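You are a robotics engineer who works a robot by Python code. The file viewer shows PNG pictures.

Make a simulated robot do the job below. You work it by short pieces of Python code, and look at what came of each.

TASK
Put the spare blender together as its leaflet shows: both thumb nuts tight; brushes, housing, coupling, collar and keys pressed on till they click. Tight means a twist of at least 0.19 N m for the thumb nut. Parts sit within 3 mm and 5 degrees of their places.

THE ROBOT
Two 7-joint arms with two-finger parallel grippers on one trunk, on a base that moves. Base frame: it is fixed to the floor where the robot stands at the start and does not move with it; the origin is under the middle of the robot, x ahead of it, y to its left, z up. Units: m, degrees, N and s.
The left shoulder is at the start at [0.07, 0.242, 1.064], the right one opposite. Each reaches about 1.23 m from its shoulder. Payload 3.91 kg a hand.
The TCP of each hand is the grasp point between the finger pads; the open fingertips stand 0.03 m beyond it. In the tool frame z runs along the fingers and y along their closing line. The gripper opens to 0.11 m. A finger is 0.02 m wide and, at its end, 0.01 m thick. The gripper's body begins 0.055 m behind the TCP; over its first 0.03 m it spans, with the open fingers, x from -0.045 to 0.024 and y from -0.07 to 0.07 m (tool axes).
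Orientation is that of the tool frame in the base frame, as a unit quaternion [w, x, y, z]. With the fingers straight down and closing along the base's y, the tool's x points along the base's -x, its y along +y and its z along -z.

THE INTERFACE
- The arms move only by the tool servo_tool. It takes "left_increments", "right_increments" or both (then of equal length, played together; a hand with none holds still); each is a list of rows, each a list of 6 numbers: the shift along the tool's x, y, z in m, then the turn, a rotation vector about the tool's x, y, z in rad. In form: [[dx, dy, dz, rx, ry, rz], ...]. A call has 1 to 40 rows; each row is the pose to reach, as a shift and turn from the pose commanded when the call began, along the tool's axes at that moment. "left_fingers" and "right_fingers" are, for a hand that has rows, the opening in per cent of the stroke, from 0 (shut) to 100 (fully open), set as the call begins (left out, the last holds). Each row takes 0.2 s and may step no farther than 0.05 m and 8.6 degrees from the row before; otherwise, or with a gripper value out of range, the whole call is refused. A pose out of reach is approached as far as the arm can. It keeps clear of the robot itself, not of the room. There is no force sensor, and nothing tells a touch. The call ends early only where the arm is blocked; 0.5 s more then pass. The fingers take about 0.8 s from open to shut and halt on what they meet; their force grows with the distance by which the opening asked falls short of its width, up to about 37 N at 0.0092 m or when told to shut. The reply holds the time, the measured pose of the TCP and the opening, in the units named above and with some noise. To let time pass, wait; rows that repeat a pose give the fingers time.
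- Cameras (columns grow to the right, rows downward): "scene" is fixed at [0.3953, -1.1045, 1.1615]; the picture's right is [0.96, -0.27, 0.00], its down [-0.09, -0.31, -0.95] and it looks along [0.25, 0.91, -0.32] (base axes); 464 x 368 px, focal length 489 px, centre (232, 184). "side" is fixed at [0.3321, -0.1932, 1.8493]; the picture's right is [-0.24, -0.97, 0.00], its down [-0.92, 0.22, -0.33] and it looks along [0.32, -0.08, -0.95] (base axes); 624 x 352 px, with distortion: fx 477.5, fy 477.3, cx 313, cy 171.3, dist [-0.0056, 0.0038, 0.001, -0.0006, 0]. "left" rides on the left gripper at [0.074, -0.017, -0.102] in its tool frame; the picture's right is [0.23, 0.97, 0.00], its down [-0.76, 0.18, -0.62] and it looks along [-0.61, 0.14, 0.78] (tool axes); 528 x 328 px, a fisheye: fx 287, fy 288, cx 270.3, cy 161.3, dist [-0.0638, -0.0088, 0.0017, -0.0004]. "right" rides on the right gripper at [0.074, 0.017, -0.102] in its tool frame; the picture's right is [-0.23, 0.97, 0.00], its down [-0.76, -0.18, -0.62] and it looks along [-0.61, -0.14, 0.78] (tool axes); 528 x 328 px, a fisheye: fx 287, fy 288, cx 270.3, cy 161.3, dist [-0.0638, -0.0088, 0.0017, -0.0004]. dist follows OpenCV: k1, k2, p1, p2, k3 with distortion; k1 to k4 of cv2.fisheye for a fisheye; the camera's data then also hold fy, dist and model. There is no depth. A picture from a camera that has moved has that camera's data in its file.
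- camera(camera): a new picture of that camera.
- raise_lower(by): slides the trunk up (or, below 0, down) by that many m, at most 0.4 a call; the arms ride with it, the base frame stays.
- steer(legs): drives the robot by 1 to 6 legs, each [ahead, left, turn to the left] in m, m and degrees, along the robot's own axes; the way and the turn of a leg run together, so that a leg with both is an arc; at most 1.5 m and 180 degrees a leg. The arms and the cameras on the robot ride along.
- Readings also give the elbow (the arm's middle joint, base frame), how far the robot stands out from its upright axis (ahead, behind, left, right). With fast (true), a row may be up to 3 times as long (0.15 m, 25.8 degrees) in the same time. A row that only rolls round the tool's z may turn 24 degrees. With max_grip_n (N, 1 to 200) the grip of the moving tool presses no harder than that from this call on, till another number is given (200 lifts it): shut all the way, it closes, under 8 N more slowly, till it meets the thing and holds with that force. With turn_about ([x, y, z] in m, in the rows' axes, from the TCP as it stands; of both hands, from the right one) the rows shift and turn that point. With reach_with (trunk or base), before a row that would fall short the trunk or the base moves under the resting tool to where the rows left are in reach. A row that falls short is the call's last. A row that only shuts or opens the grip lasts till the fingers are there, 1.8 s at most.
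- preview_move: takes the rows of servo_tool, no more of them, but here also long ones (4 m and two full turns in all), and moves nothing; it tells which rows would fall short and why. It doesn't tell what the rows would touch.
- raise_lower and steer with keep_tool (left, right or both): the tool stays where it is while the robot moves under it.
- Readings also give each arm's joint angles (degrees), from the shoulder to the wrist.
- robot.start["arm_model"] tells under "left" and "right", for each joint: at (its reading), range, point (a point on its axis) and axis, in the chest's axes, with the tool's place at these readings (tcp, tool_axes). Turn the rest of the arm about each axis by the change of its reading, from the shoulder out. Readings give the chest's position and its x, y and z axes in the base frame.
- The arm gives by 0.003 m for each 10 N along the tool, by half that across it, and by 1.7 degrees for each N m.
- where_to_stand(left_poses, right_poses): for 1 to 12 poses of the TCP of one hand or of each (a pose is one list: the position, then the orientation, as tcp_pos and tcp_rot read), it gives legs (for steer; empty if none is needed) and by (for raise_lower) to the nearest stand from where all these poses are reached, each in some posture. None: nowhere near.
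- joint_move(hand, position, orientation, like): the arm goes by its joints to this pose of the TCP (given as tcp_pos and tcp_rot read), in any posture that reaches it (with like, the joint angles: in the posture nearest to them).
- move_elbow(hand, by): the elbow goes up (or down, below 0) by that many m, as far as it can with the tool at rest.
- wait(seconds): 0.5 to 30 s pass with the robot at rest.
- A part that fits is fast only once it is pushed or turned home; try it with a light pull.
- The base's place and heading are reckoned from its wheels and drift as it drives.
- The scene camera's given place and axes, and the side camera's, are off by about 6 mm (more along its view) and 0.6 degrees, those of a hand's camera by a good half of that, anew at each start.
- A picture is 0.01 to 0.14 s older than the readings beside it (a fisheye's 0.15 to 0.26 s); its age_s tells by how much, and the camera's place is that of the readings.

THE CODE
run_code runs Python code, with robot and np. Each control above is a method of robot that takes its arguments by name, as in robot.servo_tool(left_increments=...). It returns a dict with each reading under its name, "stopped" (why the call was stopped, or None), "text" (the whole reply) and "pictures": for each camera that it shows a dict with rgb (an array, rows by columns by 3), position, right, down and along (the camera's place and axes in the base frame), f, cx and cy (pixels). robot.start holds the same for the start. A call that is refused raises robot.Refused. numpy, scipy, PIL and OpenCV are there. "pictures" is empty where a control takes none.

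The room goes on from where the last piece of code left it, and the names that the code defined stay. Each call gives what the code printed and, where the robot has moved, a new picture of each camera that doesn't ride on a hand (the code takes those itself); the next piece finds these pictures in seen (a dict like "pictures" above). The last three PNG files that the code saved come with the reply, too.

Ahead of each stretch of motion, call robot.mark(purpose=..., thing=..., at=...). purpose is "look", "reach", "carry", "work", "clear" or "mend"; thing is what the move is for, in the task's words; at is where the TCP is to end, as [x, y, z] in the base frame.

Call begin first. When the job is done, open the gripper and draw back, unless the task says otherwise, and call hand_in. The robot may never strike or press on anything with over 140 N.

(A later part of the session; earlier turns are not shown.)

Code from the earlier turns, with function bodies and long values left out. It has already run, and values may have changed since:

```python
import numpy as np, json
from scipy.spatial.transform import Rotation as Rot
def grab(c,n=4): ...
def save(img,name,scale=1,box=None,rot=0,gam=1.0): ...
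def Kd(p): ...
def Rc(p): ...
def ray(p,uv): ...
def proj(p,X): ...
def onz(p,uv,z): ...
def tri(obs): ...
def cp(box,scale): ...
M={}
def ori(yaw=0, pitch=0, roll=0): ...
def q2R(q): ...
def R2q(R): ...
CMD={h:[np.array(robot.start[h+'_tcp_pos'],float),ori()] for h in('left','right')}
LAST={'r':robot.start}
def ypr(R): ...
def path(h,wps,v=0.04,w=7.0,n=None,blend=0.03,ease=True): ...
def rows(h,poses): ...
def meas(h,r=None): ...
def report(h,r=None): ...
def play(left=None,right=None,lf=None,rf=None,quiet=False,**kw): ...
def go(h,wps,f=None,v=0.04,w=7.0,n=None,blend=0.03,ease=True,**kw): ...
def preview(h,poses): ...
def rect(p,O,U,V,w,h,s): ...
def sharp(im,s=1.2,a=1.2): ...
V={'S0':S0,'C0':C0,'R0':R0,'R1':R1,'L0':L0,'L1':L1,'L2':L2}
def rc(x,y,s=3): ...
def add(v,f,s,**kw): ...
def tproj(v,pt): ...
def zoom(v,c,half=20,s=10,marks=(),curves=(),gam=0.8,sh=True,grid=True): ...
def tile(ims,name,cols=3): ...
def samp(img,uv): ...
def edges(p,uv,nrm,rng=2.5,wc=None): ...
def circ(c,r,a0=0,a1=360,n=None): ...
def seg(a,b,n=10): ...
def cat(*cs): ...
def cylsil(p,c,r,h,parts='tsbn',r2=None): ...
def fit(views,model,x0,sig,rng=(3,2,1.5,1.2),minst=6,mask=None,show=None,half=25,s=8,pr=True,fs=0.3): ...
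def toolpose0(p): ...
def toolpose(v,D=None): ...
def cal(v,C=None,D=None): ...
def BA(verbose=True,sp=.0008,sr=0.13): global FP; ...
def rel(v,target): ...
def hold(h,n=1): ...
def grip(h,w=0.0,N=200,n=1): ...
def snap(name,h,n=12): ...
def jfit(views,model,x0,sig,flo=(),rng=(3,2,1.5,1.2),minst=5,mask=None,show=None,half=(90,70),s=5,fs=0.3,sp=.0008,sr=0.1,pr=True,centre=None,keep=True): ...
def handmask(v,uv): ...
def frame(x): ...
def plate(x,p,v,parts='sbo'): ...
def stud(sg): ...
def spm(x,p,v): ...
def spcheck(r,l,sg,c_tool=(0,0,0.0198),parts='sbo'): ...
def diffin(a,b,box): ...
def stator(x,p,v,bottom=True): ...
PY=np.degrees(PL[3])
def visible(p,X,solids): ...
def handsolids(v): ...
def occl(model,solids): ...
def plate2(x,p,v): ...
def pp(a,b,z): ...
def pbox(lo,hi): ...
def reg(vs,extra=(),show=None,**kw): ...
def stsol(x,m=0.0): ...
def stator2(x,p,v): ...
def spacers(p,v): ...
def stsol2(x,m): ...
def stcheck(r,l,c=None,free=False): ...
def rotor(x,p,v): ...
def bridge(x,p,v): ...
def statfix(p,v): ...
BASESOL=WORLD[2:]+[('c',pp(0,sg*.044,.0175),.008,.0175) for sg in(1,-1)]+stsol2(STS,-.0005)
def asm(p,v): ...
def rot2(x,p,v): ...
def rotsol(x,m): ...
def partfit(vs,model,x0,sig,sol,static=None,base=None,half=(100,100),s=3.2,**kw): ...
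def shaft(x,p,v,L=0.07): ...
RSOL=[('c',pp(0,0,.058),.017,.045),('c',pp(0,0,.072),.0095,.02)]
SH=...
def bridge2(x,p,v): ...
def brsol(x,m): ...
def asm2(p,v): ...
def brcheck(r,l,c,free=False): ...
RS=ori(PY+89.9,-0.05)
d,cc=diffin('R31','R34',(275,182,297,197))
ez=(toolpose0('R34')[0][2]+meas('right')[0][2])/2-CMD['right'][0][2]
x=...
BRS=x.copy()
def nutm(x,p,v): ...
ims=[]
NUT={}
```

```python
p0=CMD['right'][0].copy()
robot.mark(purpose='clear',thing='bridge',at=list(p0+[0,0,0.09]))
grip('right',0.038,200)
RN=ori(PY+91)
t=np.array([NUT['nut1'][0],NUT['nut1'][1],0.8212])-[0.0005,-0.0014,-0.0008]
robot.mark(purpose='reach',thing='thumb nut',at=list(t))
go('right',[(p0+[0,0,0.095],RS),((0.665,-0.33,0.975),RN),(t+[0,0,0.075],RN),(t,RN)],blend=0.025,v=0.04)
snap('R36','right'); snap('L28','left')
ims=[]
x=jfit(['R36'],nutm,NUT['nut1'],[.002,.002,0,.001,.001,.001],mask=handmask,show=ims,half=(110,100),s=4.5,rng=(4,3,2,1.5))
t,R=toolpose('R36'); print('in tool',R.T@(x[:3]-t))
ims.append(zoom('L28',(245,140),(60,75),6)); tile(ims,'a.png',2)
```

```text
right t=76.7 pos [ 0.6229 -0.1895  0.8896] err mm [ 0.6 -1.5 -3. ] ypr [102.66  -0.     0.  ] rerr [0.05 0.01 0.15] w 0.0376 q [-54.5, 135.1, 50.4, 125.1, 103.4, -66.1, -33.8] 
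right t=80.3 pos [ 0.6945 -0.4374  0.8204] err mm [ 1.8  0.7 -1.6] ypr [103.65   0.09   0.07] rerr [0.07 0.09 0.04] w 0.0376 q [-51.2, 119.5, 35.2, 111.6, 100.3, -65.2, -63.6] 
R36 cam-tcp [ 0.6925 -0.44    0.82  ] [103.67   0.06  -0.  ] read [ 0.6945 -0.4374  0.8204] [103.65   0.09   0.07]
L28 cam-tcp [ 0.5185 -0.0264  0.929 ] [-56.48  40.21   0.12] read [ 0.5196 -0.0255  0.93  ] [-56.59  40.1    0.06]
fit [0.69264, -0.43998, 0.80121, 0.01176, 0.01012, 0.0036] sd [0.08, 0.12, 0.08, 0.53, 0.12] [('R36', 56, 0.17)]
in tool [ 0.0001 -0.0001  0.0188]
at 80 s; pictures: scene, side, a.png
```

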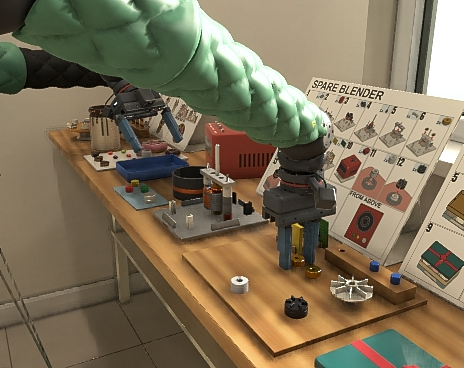

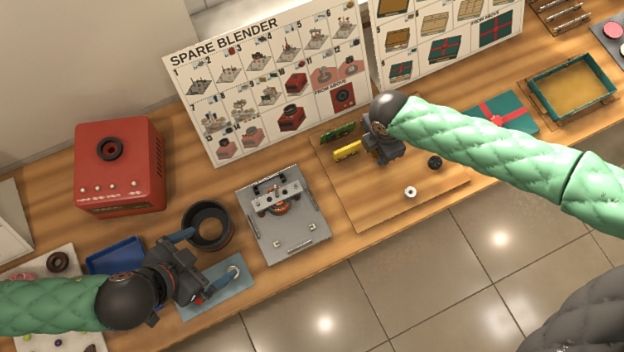

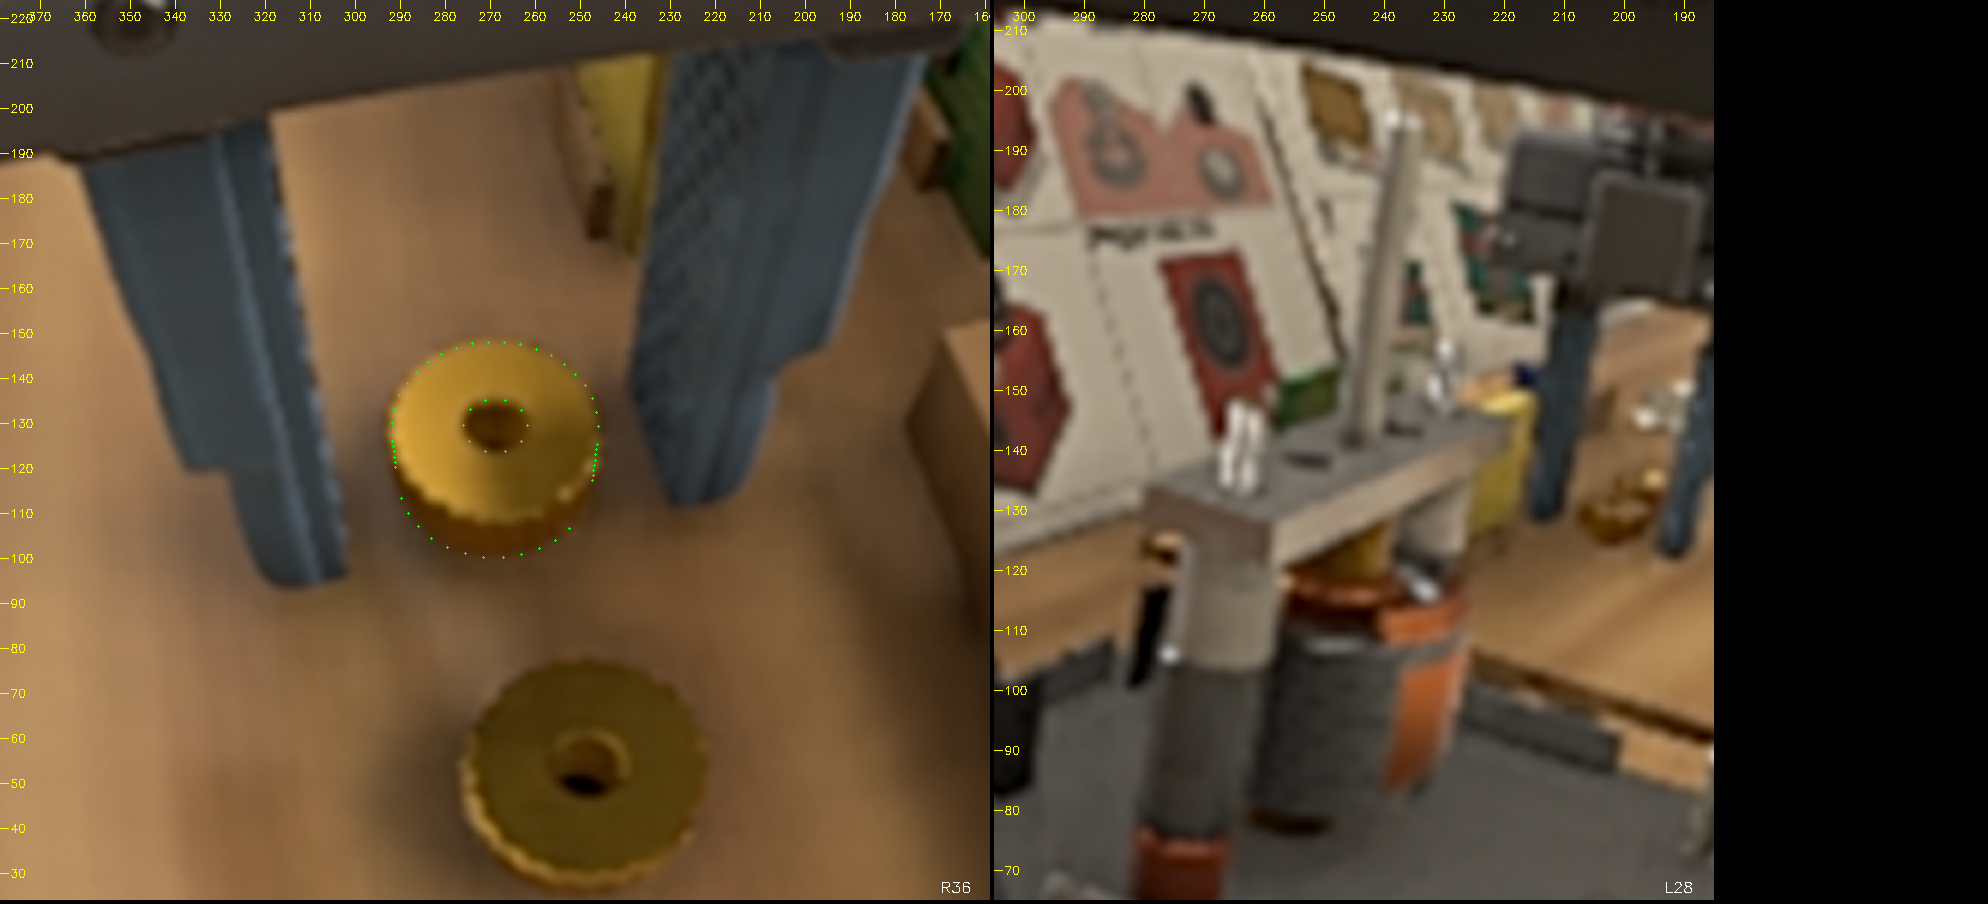

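```python
NUT['nut1']=x.copy()
grip('right',0,22)
snap('R37','right')
p0=CMD['right'][0].copy(); YW=228.0
t=stud(1)+[0,0,0.0335+0.005]-[0.0005,-0.0012,-0.0008]
robot.mark(purpose='carry',thing='thumb nut',at=list(t))
ps=path('right',[(p0+[0,0,0.085],ori(112)),((0.655,-0.31,0.99),ori(165)),(t+[0.002,-0.012,0.066],ori(215)),(t+[0,0,0.03],ori(YW)),(t,ori(YW))],blend=0.025,v=0.035,w=7.5)
preview('right',ps); play(right=ps)
snap('R38','right'); snap('L29','left'); snap('C15','scene',8)
tile([zoom('R38',(265,105),(110,105),4.4),zoom('L29',(255,145),(45,55),8)],'a.png',2); tile([zoom('C15',(215,165),(40,45),9)],'b.png',1)
print(LAST['r']['text'])
```

```text
right t=81.3 pos [ 0.6947 -0.4384  0.8224] err mm [ 2.  -0.3  0.4] ypr [103.81   0.34   0.12] rerr [0.3 0.2 0.2] w 0.0238 q [-51.3, 119.6, 35.3, 111.4, 100.6, -65.3, -63.8] 
R37 cam-tcp [ 0.6939 -0.44    0.8212] [103.68   0.25   0.16] read [ 0.6947 -0.4384  0.8224] [103.81   0.34   0.12]
every row is in reach
right t=86.6 pos [ 0.6137 -0.145   0.9246] err mm [ 0.7  0.  -1.4] ypr [-132.46   -0.2    -0.16] rerr [ 0.26 -0.01 -0.46] w 0.0238 q [-56.0, 137.4, 57.1, 125.2, 105.8, -69.5, -155.0] 
R38 cam-tcp [ 0.6143 -0.1468  0.924 ] [-132.3     0.05   -0.17] read [ 0.6137 -0.145   0.9246] [-132.46   -0.2    -0.16]
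L29 cam-tcp [ 0.518  -0.0263  0.9296] [-56.52  40.18   0.16] read [ 0.5201 -0.0256  0.9306] [-56.52  40.06   0.04]
time_s: 86.6
left_tcp_pos: [0.5201, -0.0256, 0.9306]
left_tcp_rot: [0.302, 0.445, 0.828, -0.162]
left_grip_width: 0.1099
left_joint angles: [83.9, 41.3, -81.6, 142.4, 61.1, -68.1, 48.4]
left_elbow: [0.4998, 0.5716, 1.0254]
right_tcp_pos: [0.6137, -0.145, 0.9246]
right_tcp_rot: [-0.002, 0.915, 0.403, 0.001]
right_grip_width: 0.0238
right_joint angles: [-56.0, 137.4, 57.1, 125.2, 105.8, -69.5, -155.0]
right_elbow: [0.4292, -0.5863, 1.2802]
right joints allow a turn about the tool's z of: [330.0, -10.0]
trunk travel left (down, up): [-0.509, 0.431]
robot x, y, heading: [0.0029, -0.0032, -0.1]
stands out: [0.702, 0.27, 0.655, 0.681]
chest position: [0.0085, -0.0003, 1.0638]
chest axes: [[1.0, 0.0, -0.0087], [0.0, 1.0, 0.0004], [0.0087, -0.0004, 1.0]]
at 87 s; pictures: scene, side, a.png, b.png
```

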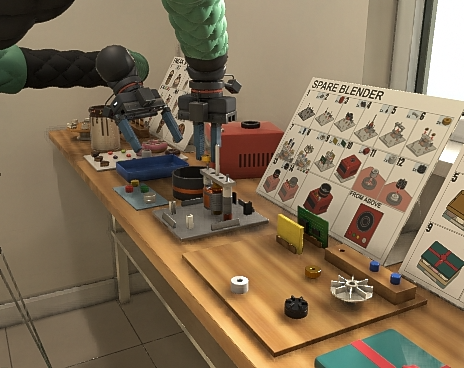

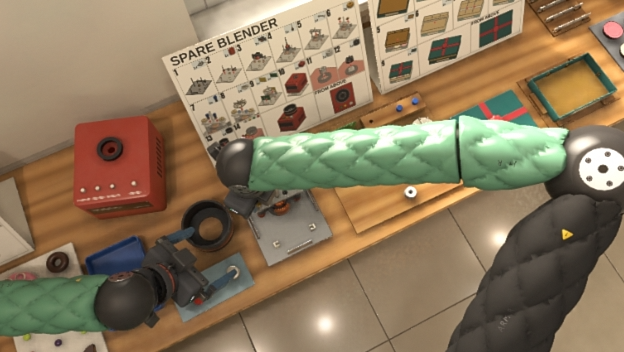

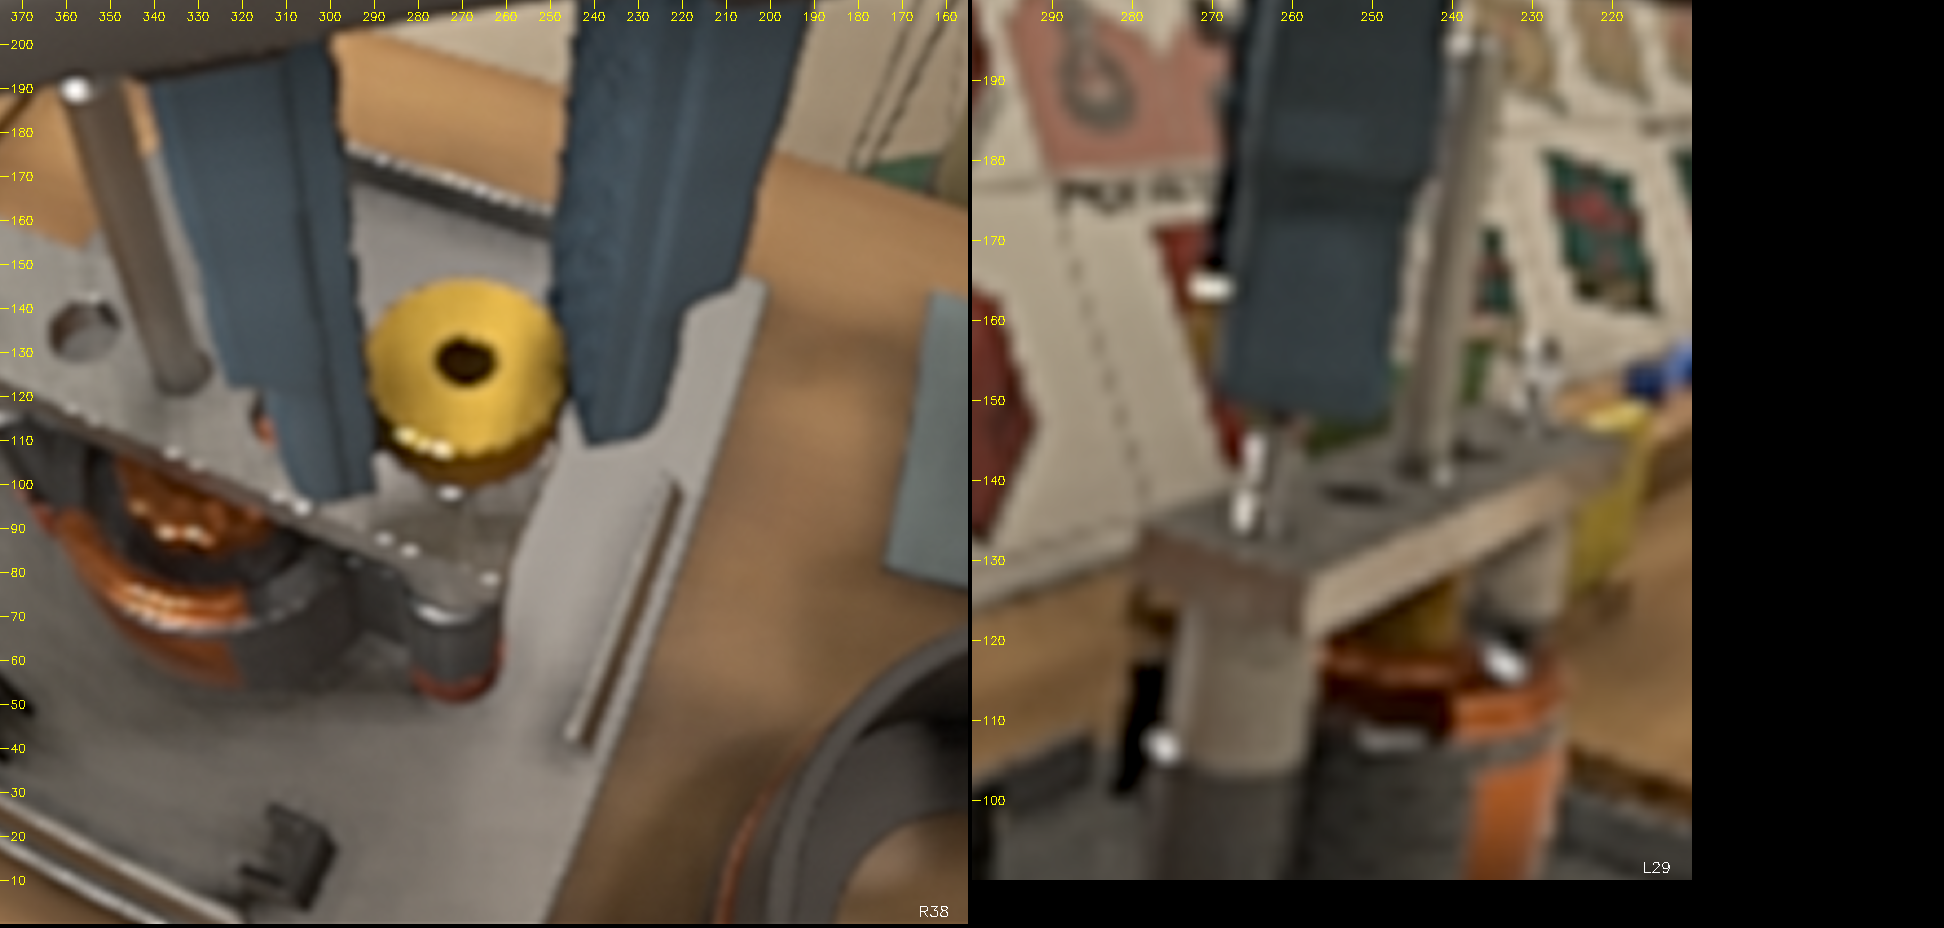

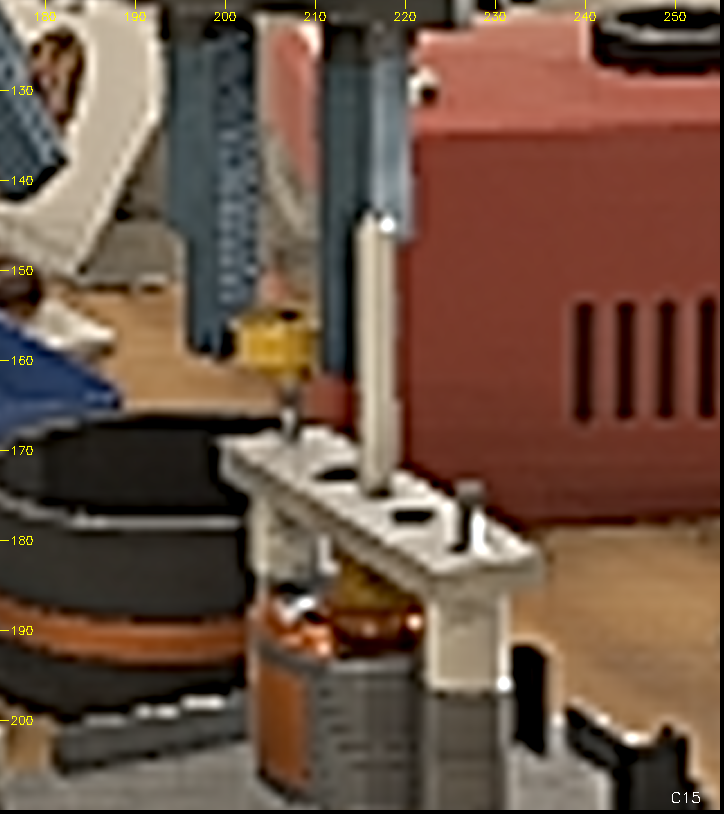

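```python
snap('C15','scene',24); snap('S2','side',8)
tile([zoom('C15',(207,162),(14,14),24,sh=False),zoom('C15',(303,265),(24,14),24,sh=False)],'b.png',2)
def brfix(p,v): return bridge2(BRS,p,v)
def asm3(p,v): return cat(asm2(p,v),brfix(p,v))
SOL3=BASESOL+RSOL+brsol(BRS,-.0006)+[('c',SH[:3],.0035,.07)]
def nut2m(x,p,v):
    c=np.array(x[:3]); cs=[cylsil(p,c,x[3],x[4],'tsb')]
    if V[v]['cam']=='right': cs+=[circ(c,x[5],n=14),cylsil(p,c,x[3],x[4],'n')]
    return cat(*cs)
t,R=toolpose0('R38')
x=partfit(['R38','L29','C15'],nut2m,np.r_[t+R@[0,0,.0198],.0118,.010,.0035],[.002,.002,.001,.0002,.001,.0005],lambda x,m:[('c',np.array(x[:3])+[0,0,m],x[3]+m,x[4]+2*m)],static=asm3,base=SOL3,half=(90,105),s=3.6)
t,R=toolpose('R38'); print('in tool',R.T@(x[:3]-t),'to stud',(stud(1)-x[:3]+[0,0,x[4]])*1e3)
```

```text
fit [0.61342, -0.14545, 0.90413, 0.01196, 0.00933, 0.00349] sd [0.15, 0.16, 0.23, 0.09, 0.3, 0.09] [('R38', 240, 0.22), ('L29', 232, 0.23), ('C15', 400, 0.24)]
   R38 tcp [ 0.6138 -0.1454  0.9251] [-132.45    0.01   -0.28] sd [0.13 0.16 0.18] -cam [-0.5  1.4  1.1] -read [ 0.1 -0.4  0.5] -cmd [ 0.8 -0.4 -0.8]
   L29 tcp [ 0.5199 -0.0267  0.9297] [-56.48  40.06   0.18] sd [0.33 0.28 0.29] -cam [ 1.9 -0.4  0.1] -read [-0.2 -1.1 -0.9] -cmd [-0.5 -1.  -1.7]
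in tool [-0.0003 -0.0001  0.021 ] to stud [ 0.0451 -0.7861 -8.1325]
at 87 s; pictures: a.png
```

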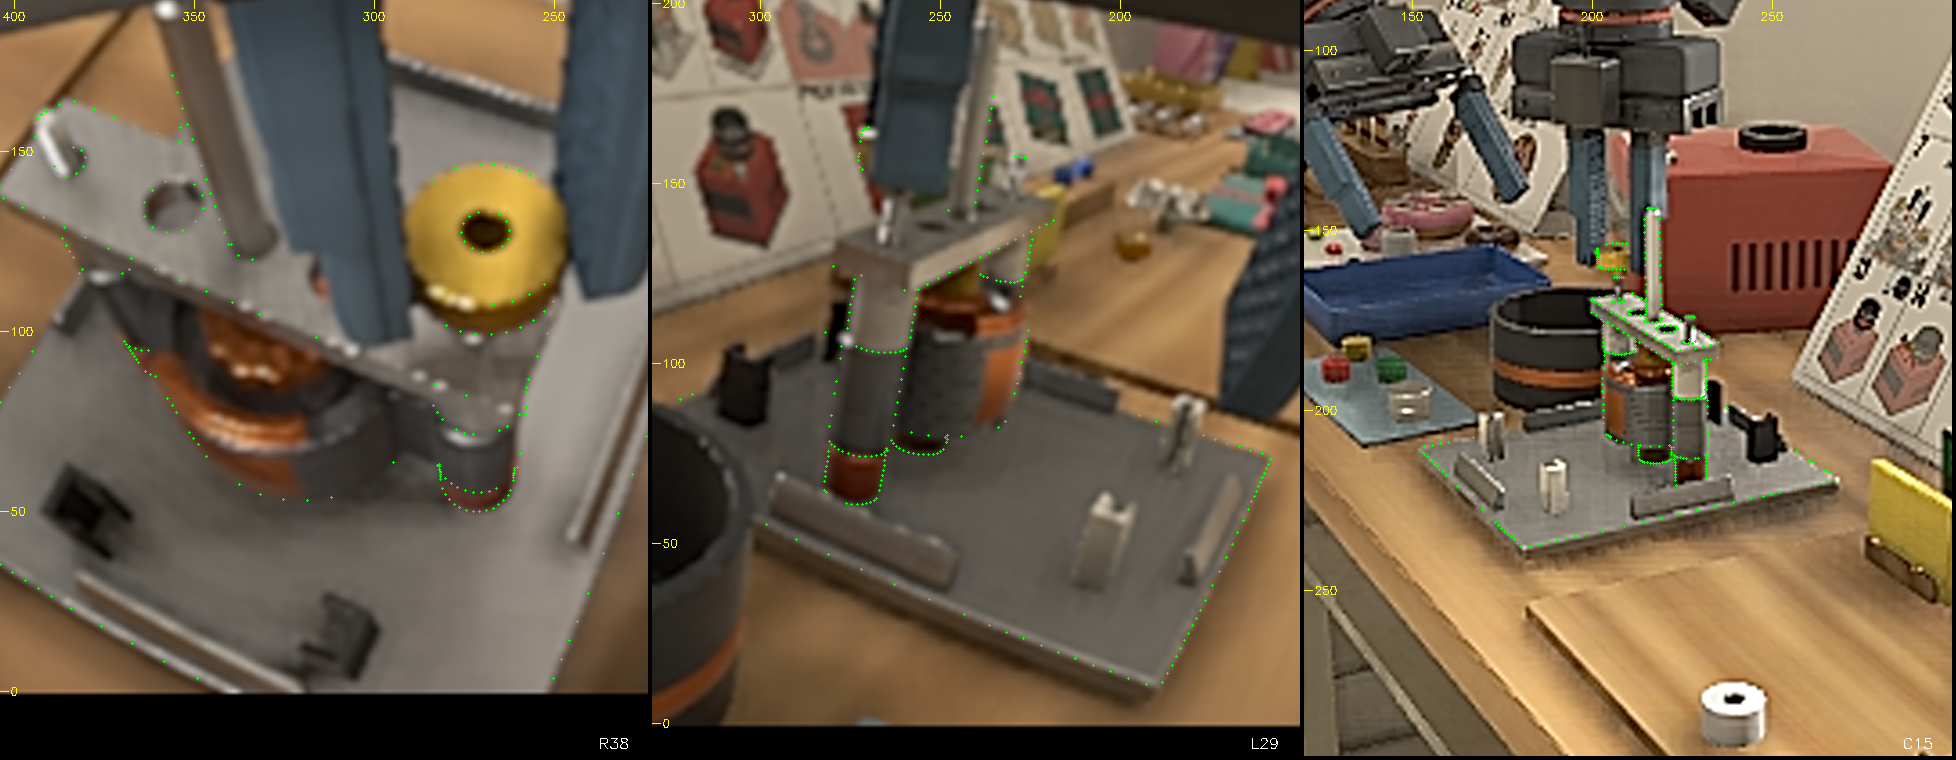

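View /workdir/runs/start0/b.png

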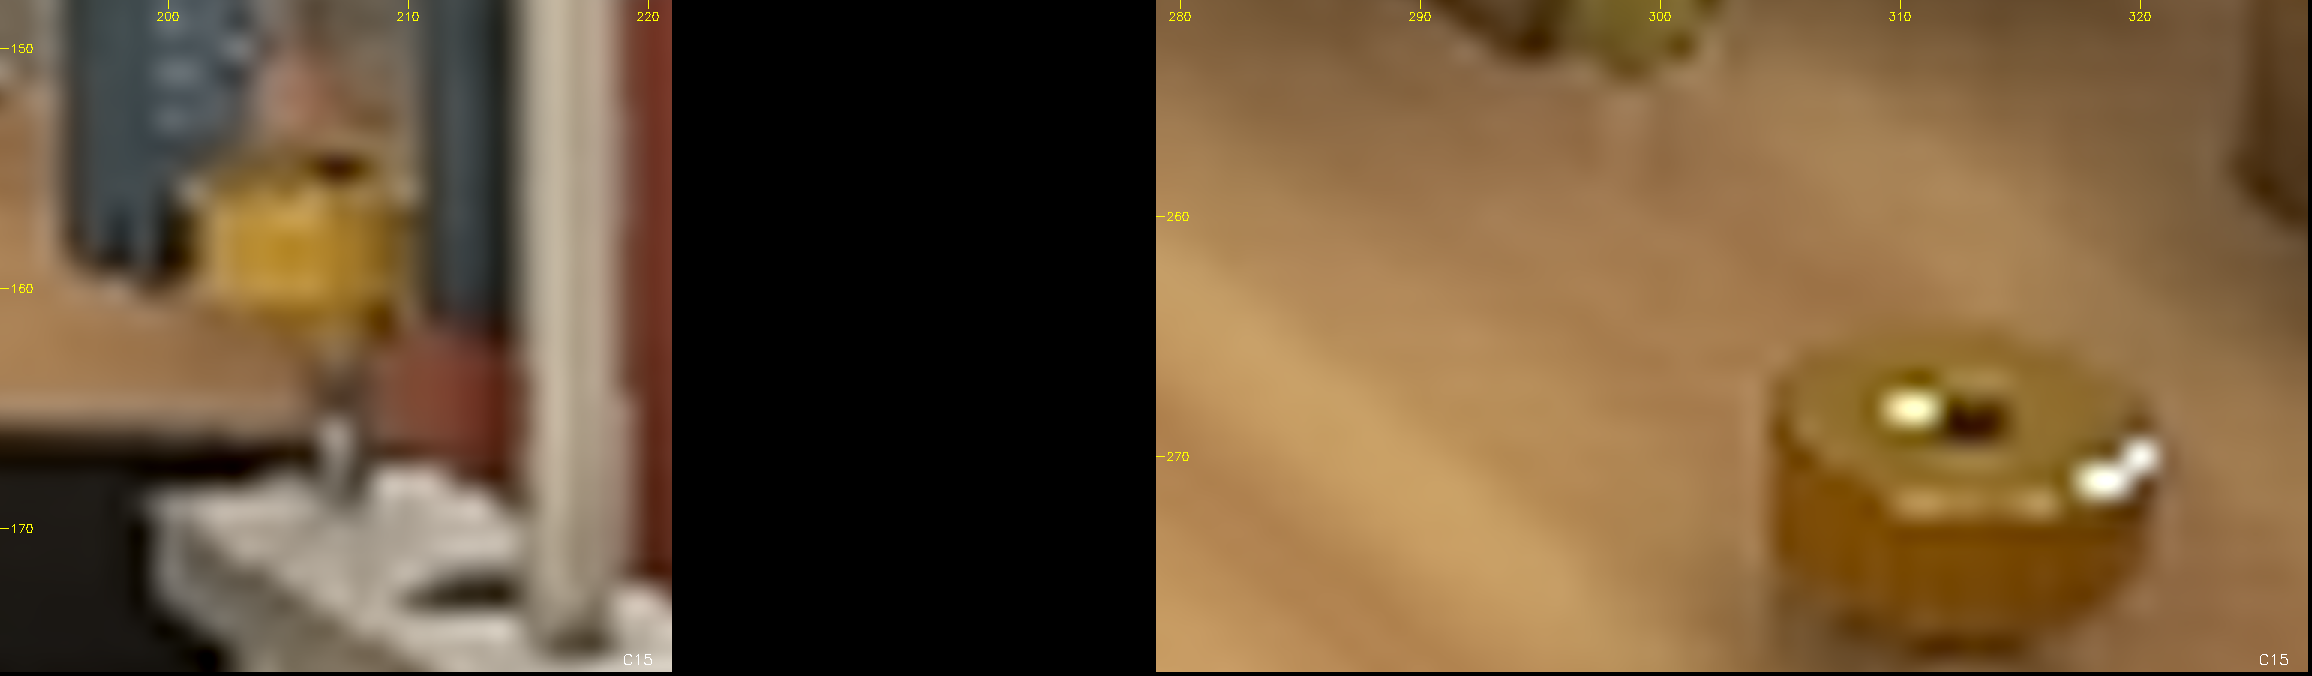

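```python
NM=x.copy()
nsol=lambda x,m:[('c',np.array(x[:3])+[0,0,m],x[3]+m,x[4]+2*m)]
def nutcheck(r,l,c,sg,zt=.0205,sol=None,stat=None):
    t,R=toolpose0(r); t=(t+V[r]['meas'][0])/2
    x=partfit([r,l,c],nut2m,np.r_[t+R@[0,0,zt],NM[3:]],[.002,.002,.001,0,0,0],nsol,static=stat or asm3,base=sol or SOL3,half=(70,70),s=4.5)
    t,R=toolpose(r); print('in tool',R.T@(x[:3]-t),'to stud',((stud(sg)-x[:3]+[0,0,.014])*1e3).round(2),'gap to bridge %.1f'%((x[2]-.014-BRS[2])*1e3)); return x
p0=CMD['right'][0].copy(); R=ori(YW,0,0.15)
play(right=[(p0+[0.0,-0.0006,-dz],R) for dz in(.0015,.0035,.0055,.007)])
snap('R39','right'); snap('L30','left'); snap('C16','scene',8)
x=nutcheck('R39','L30','C16',1); print(diffin('R38','R39',(256,118,282,140)))
```

```text
right t=87.7 pos [ 0.6138 -0.1481  0.917 ] err mm [ 0.8 -2.5 -2. ] ypr [-131.99    0.15    0.06] rerr [-0.05  0.17  0.01] w 0.0238 q [-56.3, 137.6, 56.7, 125.2, 105.1, -69.2, -155.0] 
R39 cam-tcp [ 0.6126 -0.1468  0.9173] [-131.98    0.16   -0.05] read [ 0.6138 -0.1481  0.917 ] [-131.99    0.15    0.06]
L30 cam-tcp [ 0.518  -0.0262  0.9295] [-56.52  40.18   0.16] read [ 0.5201 -0.0255  0.9306] [-56.52  40.06   0.04]
fit [0.61352, -0.14725, 0.89781, 0.01196, 0.00933, 0.00349] sd [0.17, 0.16, 0.25] [('R39', 247, 0.24), ('L30', 233, 0.25), ('C16', 389, 0.23)]
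   R39 tcp [ 0.6142 -0.1468  0.9195] [-132.16    0.21   -0.08] sd [0.12 0.15 0.18] -cam [ 1.6 -0.1  2.2] -read [0.4 1.3 2.5] -cmd [ 1.2 -1.2  0.5]
   L30 tcp [ 0.5199 -0.0267  0.9295] [-56.42  40.09   0.09] sd [0.33 0.28 0.3 ] -cam [ 1.9 -0.5  0.1] -read [-0.2 -1.2 -1.1] -cmd [-0.6 -1.1 -1.9]
in tool [-0.0007 -0.0002  0.0217] to stud [-0.05  1.01  2.85] gap to bridge 10.5
(array([ 0.1406, -0.129 ], dtype=float32), 0.9881963569819266)
at 88 s; pictures: scene, side, a.png
```

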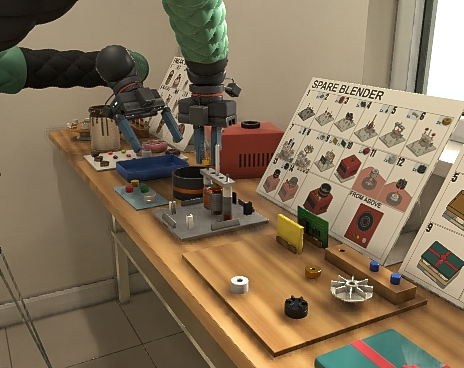

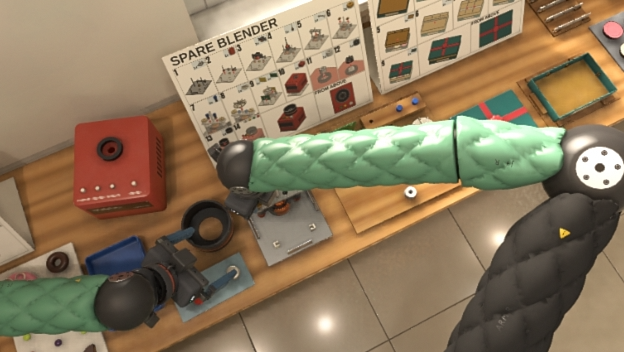

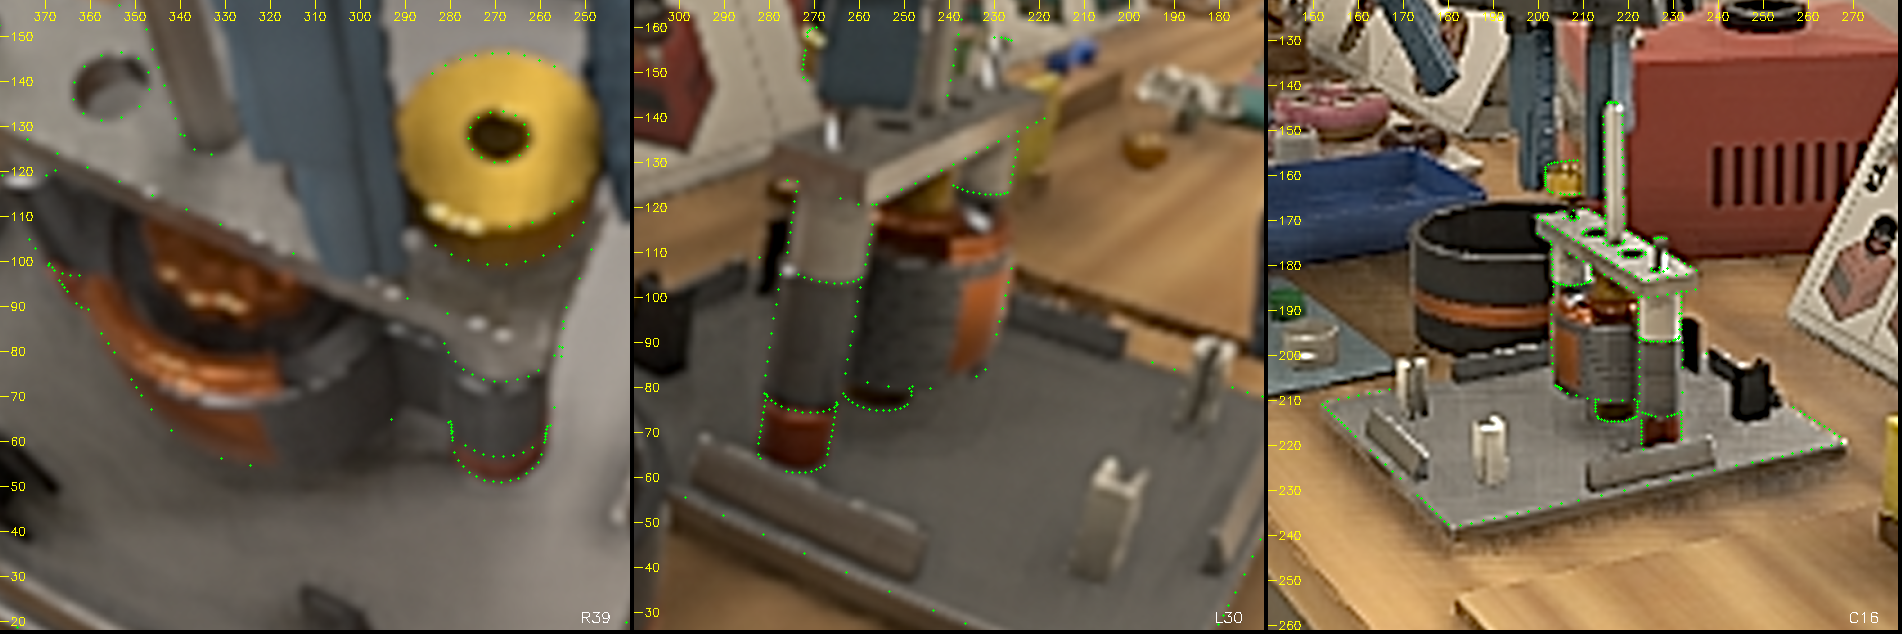

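```python
p0=CMD['right'][0].copy()
robot.mark(purpose='work',thing='thumb nut',at=list(p0+[0,0,-0.011]))
play(right=[(p0+[-0.0001,0.0007,-dz],R) for dz in(.001,.0022,.0035)])
snap('R40','right'); snap('L31','left'); snap('C17','scene',8)
x=nutcheck('R40','L31','C17',1); print(diffin('R38','R40',(256,118,282,140)))
```

```text
right t=88.6 pos [ 0.6154 -0.1453  0.914 ] err mm [ 2.5 -0.4 -1.5] ypr [-131.99    0.15    0.06] rerr [-0.05  0.17  0.01] w 0.0238 q [-56.5, 137.8, 56.5, 125.2, 104.8, -69.0, -154.9] 
R40 cam-tcp [ 0.6151 -0.1478  0.9146] [-132.06    0.15    0.03] read [ 0.6154 -0.1453  0.914 ] [-131.99    0.15    0.06]
L31 cam-tcp [ 0.518  -0.0264  0.9295] [-56.53  40.18   0.16] read [ 0.5201 -0.0257  0.9306] [-56.52  40.06   0.04]
fit [0.61354, -0.14677, 0.89357, 0.01196, 0.00933, 0.00349] sd [0.15, 0.15, 0.22] [('R40', 237, 0.21), ('L31', 238, 0.25), ('C17', 393, 0.23)]
   R40 tcp [ 0.6144 -0.1463  0.9155] [-132.17    0.25   -0.06] sd [0.12 0.15 0.17] -cam [-0.7  1.5  0.9] -read [-1.  -1.   1.5] -cmd [ 1.5 -1.3  0. ]
   L31 tcp [ 0.5198 -0.0266  0.9296] [-56.43  40.07   0.1 ] sd [0.33 0.28 0.3 ] -cam [ 1.9 -0.2  0.1] -read [-0.3 -0.9 -1. ] -cmd [-0.6 -0.9 -1.8]
in tool [-0.0008 -0.0003  0.0219] to stud [-0.08  0.54  7.09] gap to bridge 6.2
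(array([ 0.006 , -0.0521], dtype=float32), 0.9992531636144166)
at 89 s; pictures: scene, side, a.png
```

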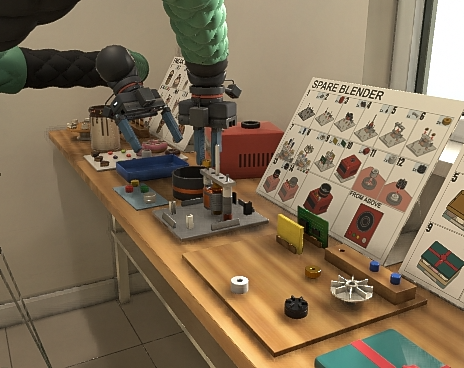

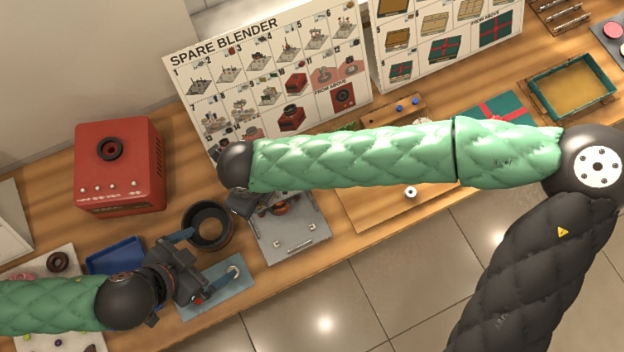

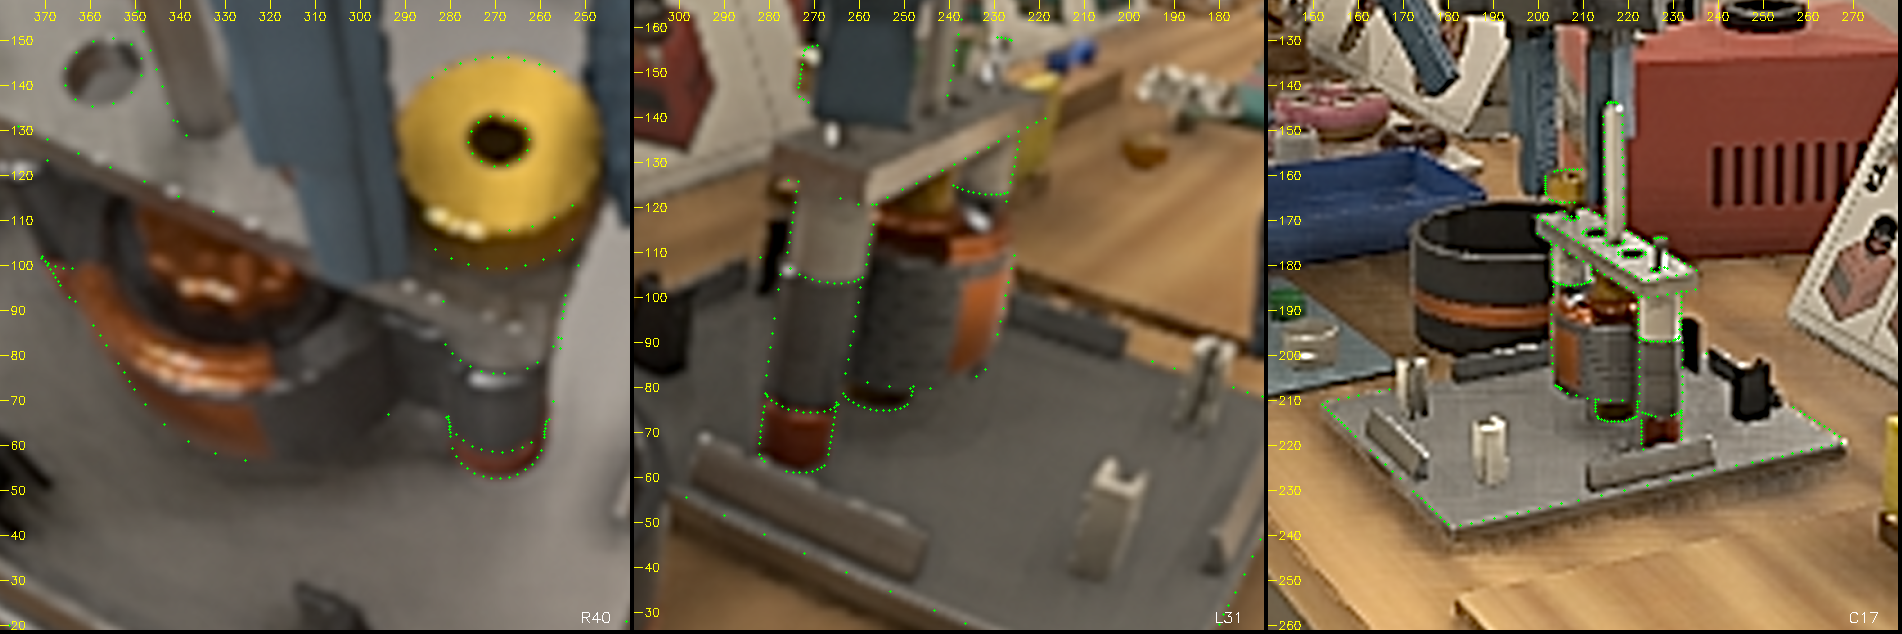

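```python
p0=CMD['right'][0].copy()
play(right=[(p0+[-0.0002,0.0002,-dz],R) for dz in(.0015,.003,.0048)])
snap('R41','right'); snap('L32','left'); snap('C18','scene',8)
x=nutcheck('R41','L32','C18',1); print(diffin('R38','R41',(256,118,282,140)))
```

```text
right t=89.4 pos [ 0.6149 -0.1452  0.9115] err mm [ 2.2 -0.5  0.8] ypr [-131.99    0.15    0.06] rerr [-0.05  0.17  0.01] w 0.0238 q [-56.7, 137.8, 56.3, 125.3, 104.6, -68.7, -154.8] 
R41 cam-tcp [ 0.6145 -0.1457  0.9117] [-132.      0.18   -0.01] read [ 0.6149 -0.1452  0.9115] [-131.99    0.15    0.06]
L32 cam-tcp [ 0.5178 -0.0263  0.9297] [-56.53  40.19   0.17] read [ 0.5199 -0.0256  0.9308] [-56.52  40.06   0.04]
fit [0.61358, -0.14626, 0.89064, 0.01196, 0.00933, 0.00349] sd [0.15, 0.15, 0.24] [('R41', 225, 0.25), ('L32', 236, 0.23), ('C18', 383, 0.23)]
   R41 tcp [ 0.6139 -0.1461  0.9119] [-132.11    0.3    -0.09] sd [0.12 0.15 0.17] -cam [-0.6 -0.4  0.2] -read [-1.  -0.9  0.4] -cmd [ 1.2 -1.4  1.2]
   L32 tcp [ 0.52   -0.0266  0.9296] [-56.46  40.07   0.13] sd [0.33 0.28 0.3 ] -cam [ 2.2 -0.3 -0.1] -read [ 0.1 -1.  -1.2] -cmd [-0.5 -1.  -1.8]
in tool [-0.0002 -0.0001  0.0213] to stud [-0.11  0.02 10.02] gap to bridge 3.3
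(array([0.4675, 2.3284], dtype=float32), 0.6155521955488931)
at 89 s; pictures: scene, side, a.png
```

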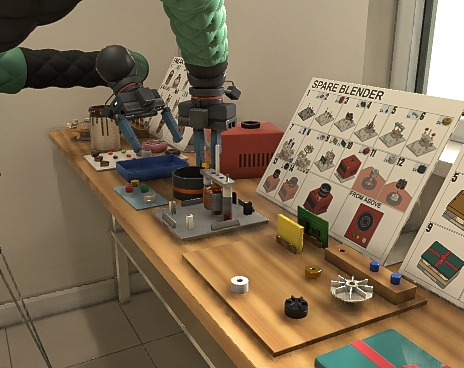

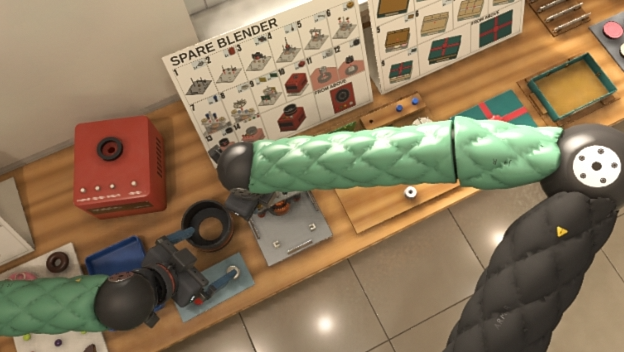

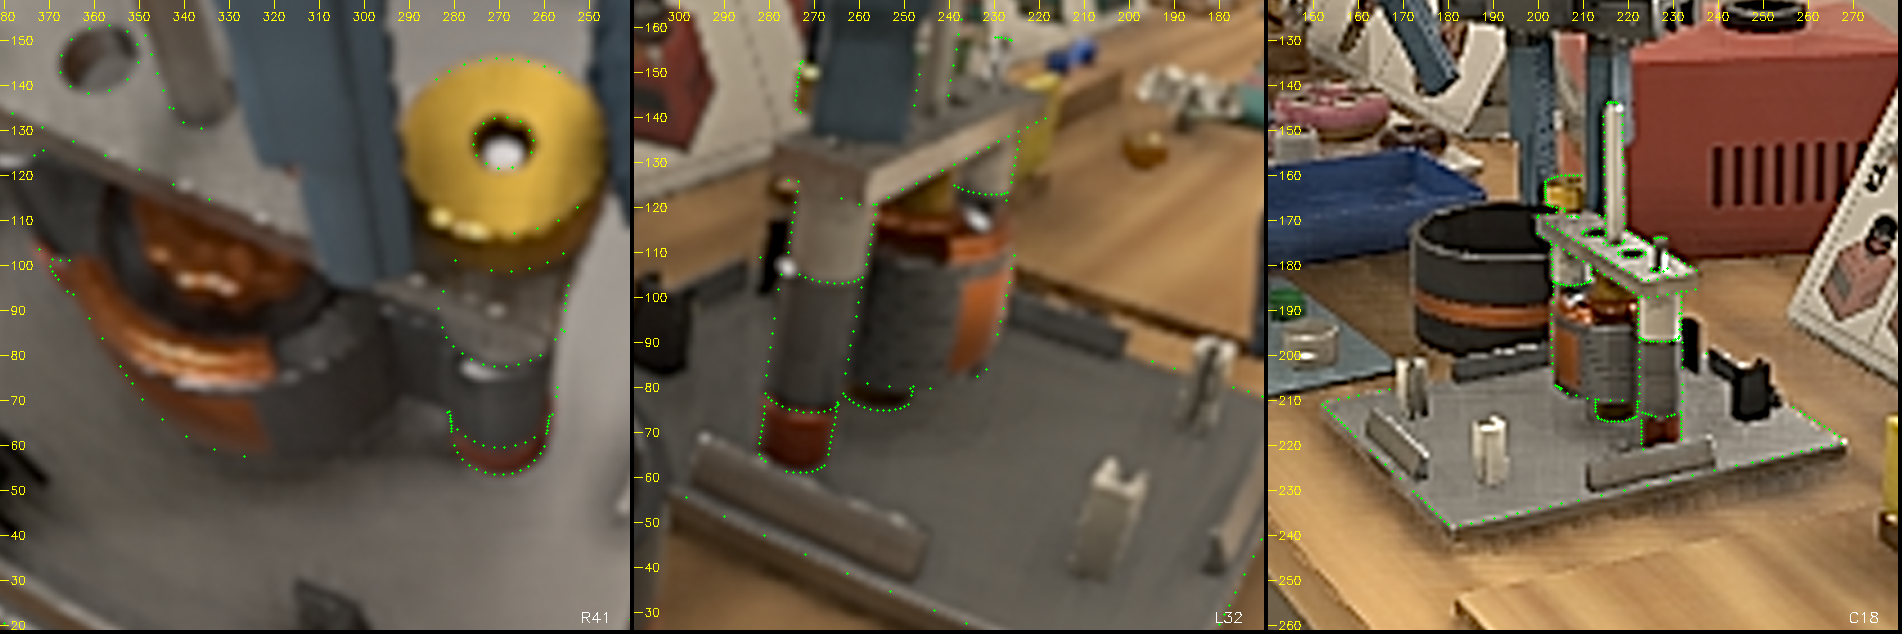

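```python
def roll(h,deg,step=15,**kw):
    n=int(np.ceil(abs(deg)/step)); p,R=CMD[h]
    return play(**{h:[(p.copy(),R@Rot.from_euler('z',deg*(i+1)/n,degrees=True).as_matrix()) for i in range(n)]},**kw)
roll('right',120)
snap('R42','right'); snap('L33','left'); snap('C19','scene',8)
x=nutcheck('R42','L33','C19',1)
def scdiff(a,b):
    return [diffin(a,b,bx)[0].round(2).tolist() for bx in((160,205,200,242),(238,188,272,226))]
print(scdiff('C18','C19'))
```

```text
right t=91.4 pos [ 0.615  -0.1448  0.911 ] err mm [ 2.3 -0.1  0.3] ypr [107.98  -0.16   0.03] rerr [-0.06  0.09 -0.02] w 0.0238 q [-50.4, 141.6, 48.5, 125.3, 108.1, -62.3, -36.7] 
R42 cam-tcp [ 0.6131 -0.1454  0.9109] [108.02  -0.     0.04] read [ 0.615  -0.1448  0.911 ] [107.98  -0.16   0.03]
L33 cam-tcp [ 0.5182 -0.0266  0.9296] [-56.52  40.17   0.17] read [ 0.5203 -0.0258  0.9307] [-56.52  40.06   0.04]
fit [0.61418, -0.14571, 0.89084, 0.01196, 0.00933, 0.00349] sd [0.17, 0.24, 0.2] [('R42', 57, 0.21), ('L33', 221, 0.22), ('C19', 372, 0.22)]
   R42 tcp [ 0.6142 -0.1447  0.91  ] [108.05  -0.1    0.15] sd [0.12 0.19 0.48] -cam [ 1.1  0.7 -0.9] -read [-0.8  0.1 -1. ] -cmd [ 1.5 -0.  -0.7]
   L33 tcp [ 0.5202 -0.026   0.9297] [-56.35  40.05  -0.02] sd [0.34 0.29 0.3 ] -cam [2.  0.6 0. ] -read [-0.1 -0.2 -1. ] -cmd [-0.2 -0.4 -1.8]
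in tool [0.0009 0.0003 0.0191] to stud [-0.71 -0.53  9.83] gap to bridge 3.5
[[0.029999999329447746, -0.05999999865889549], [-0.05999999865889549, -0.009999999776482582]]
at 91 s; pictures: scene, side, a.png
```

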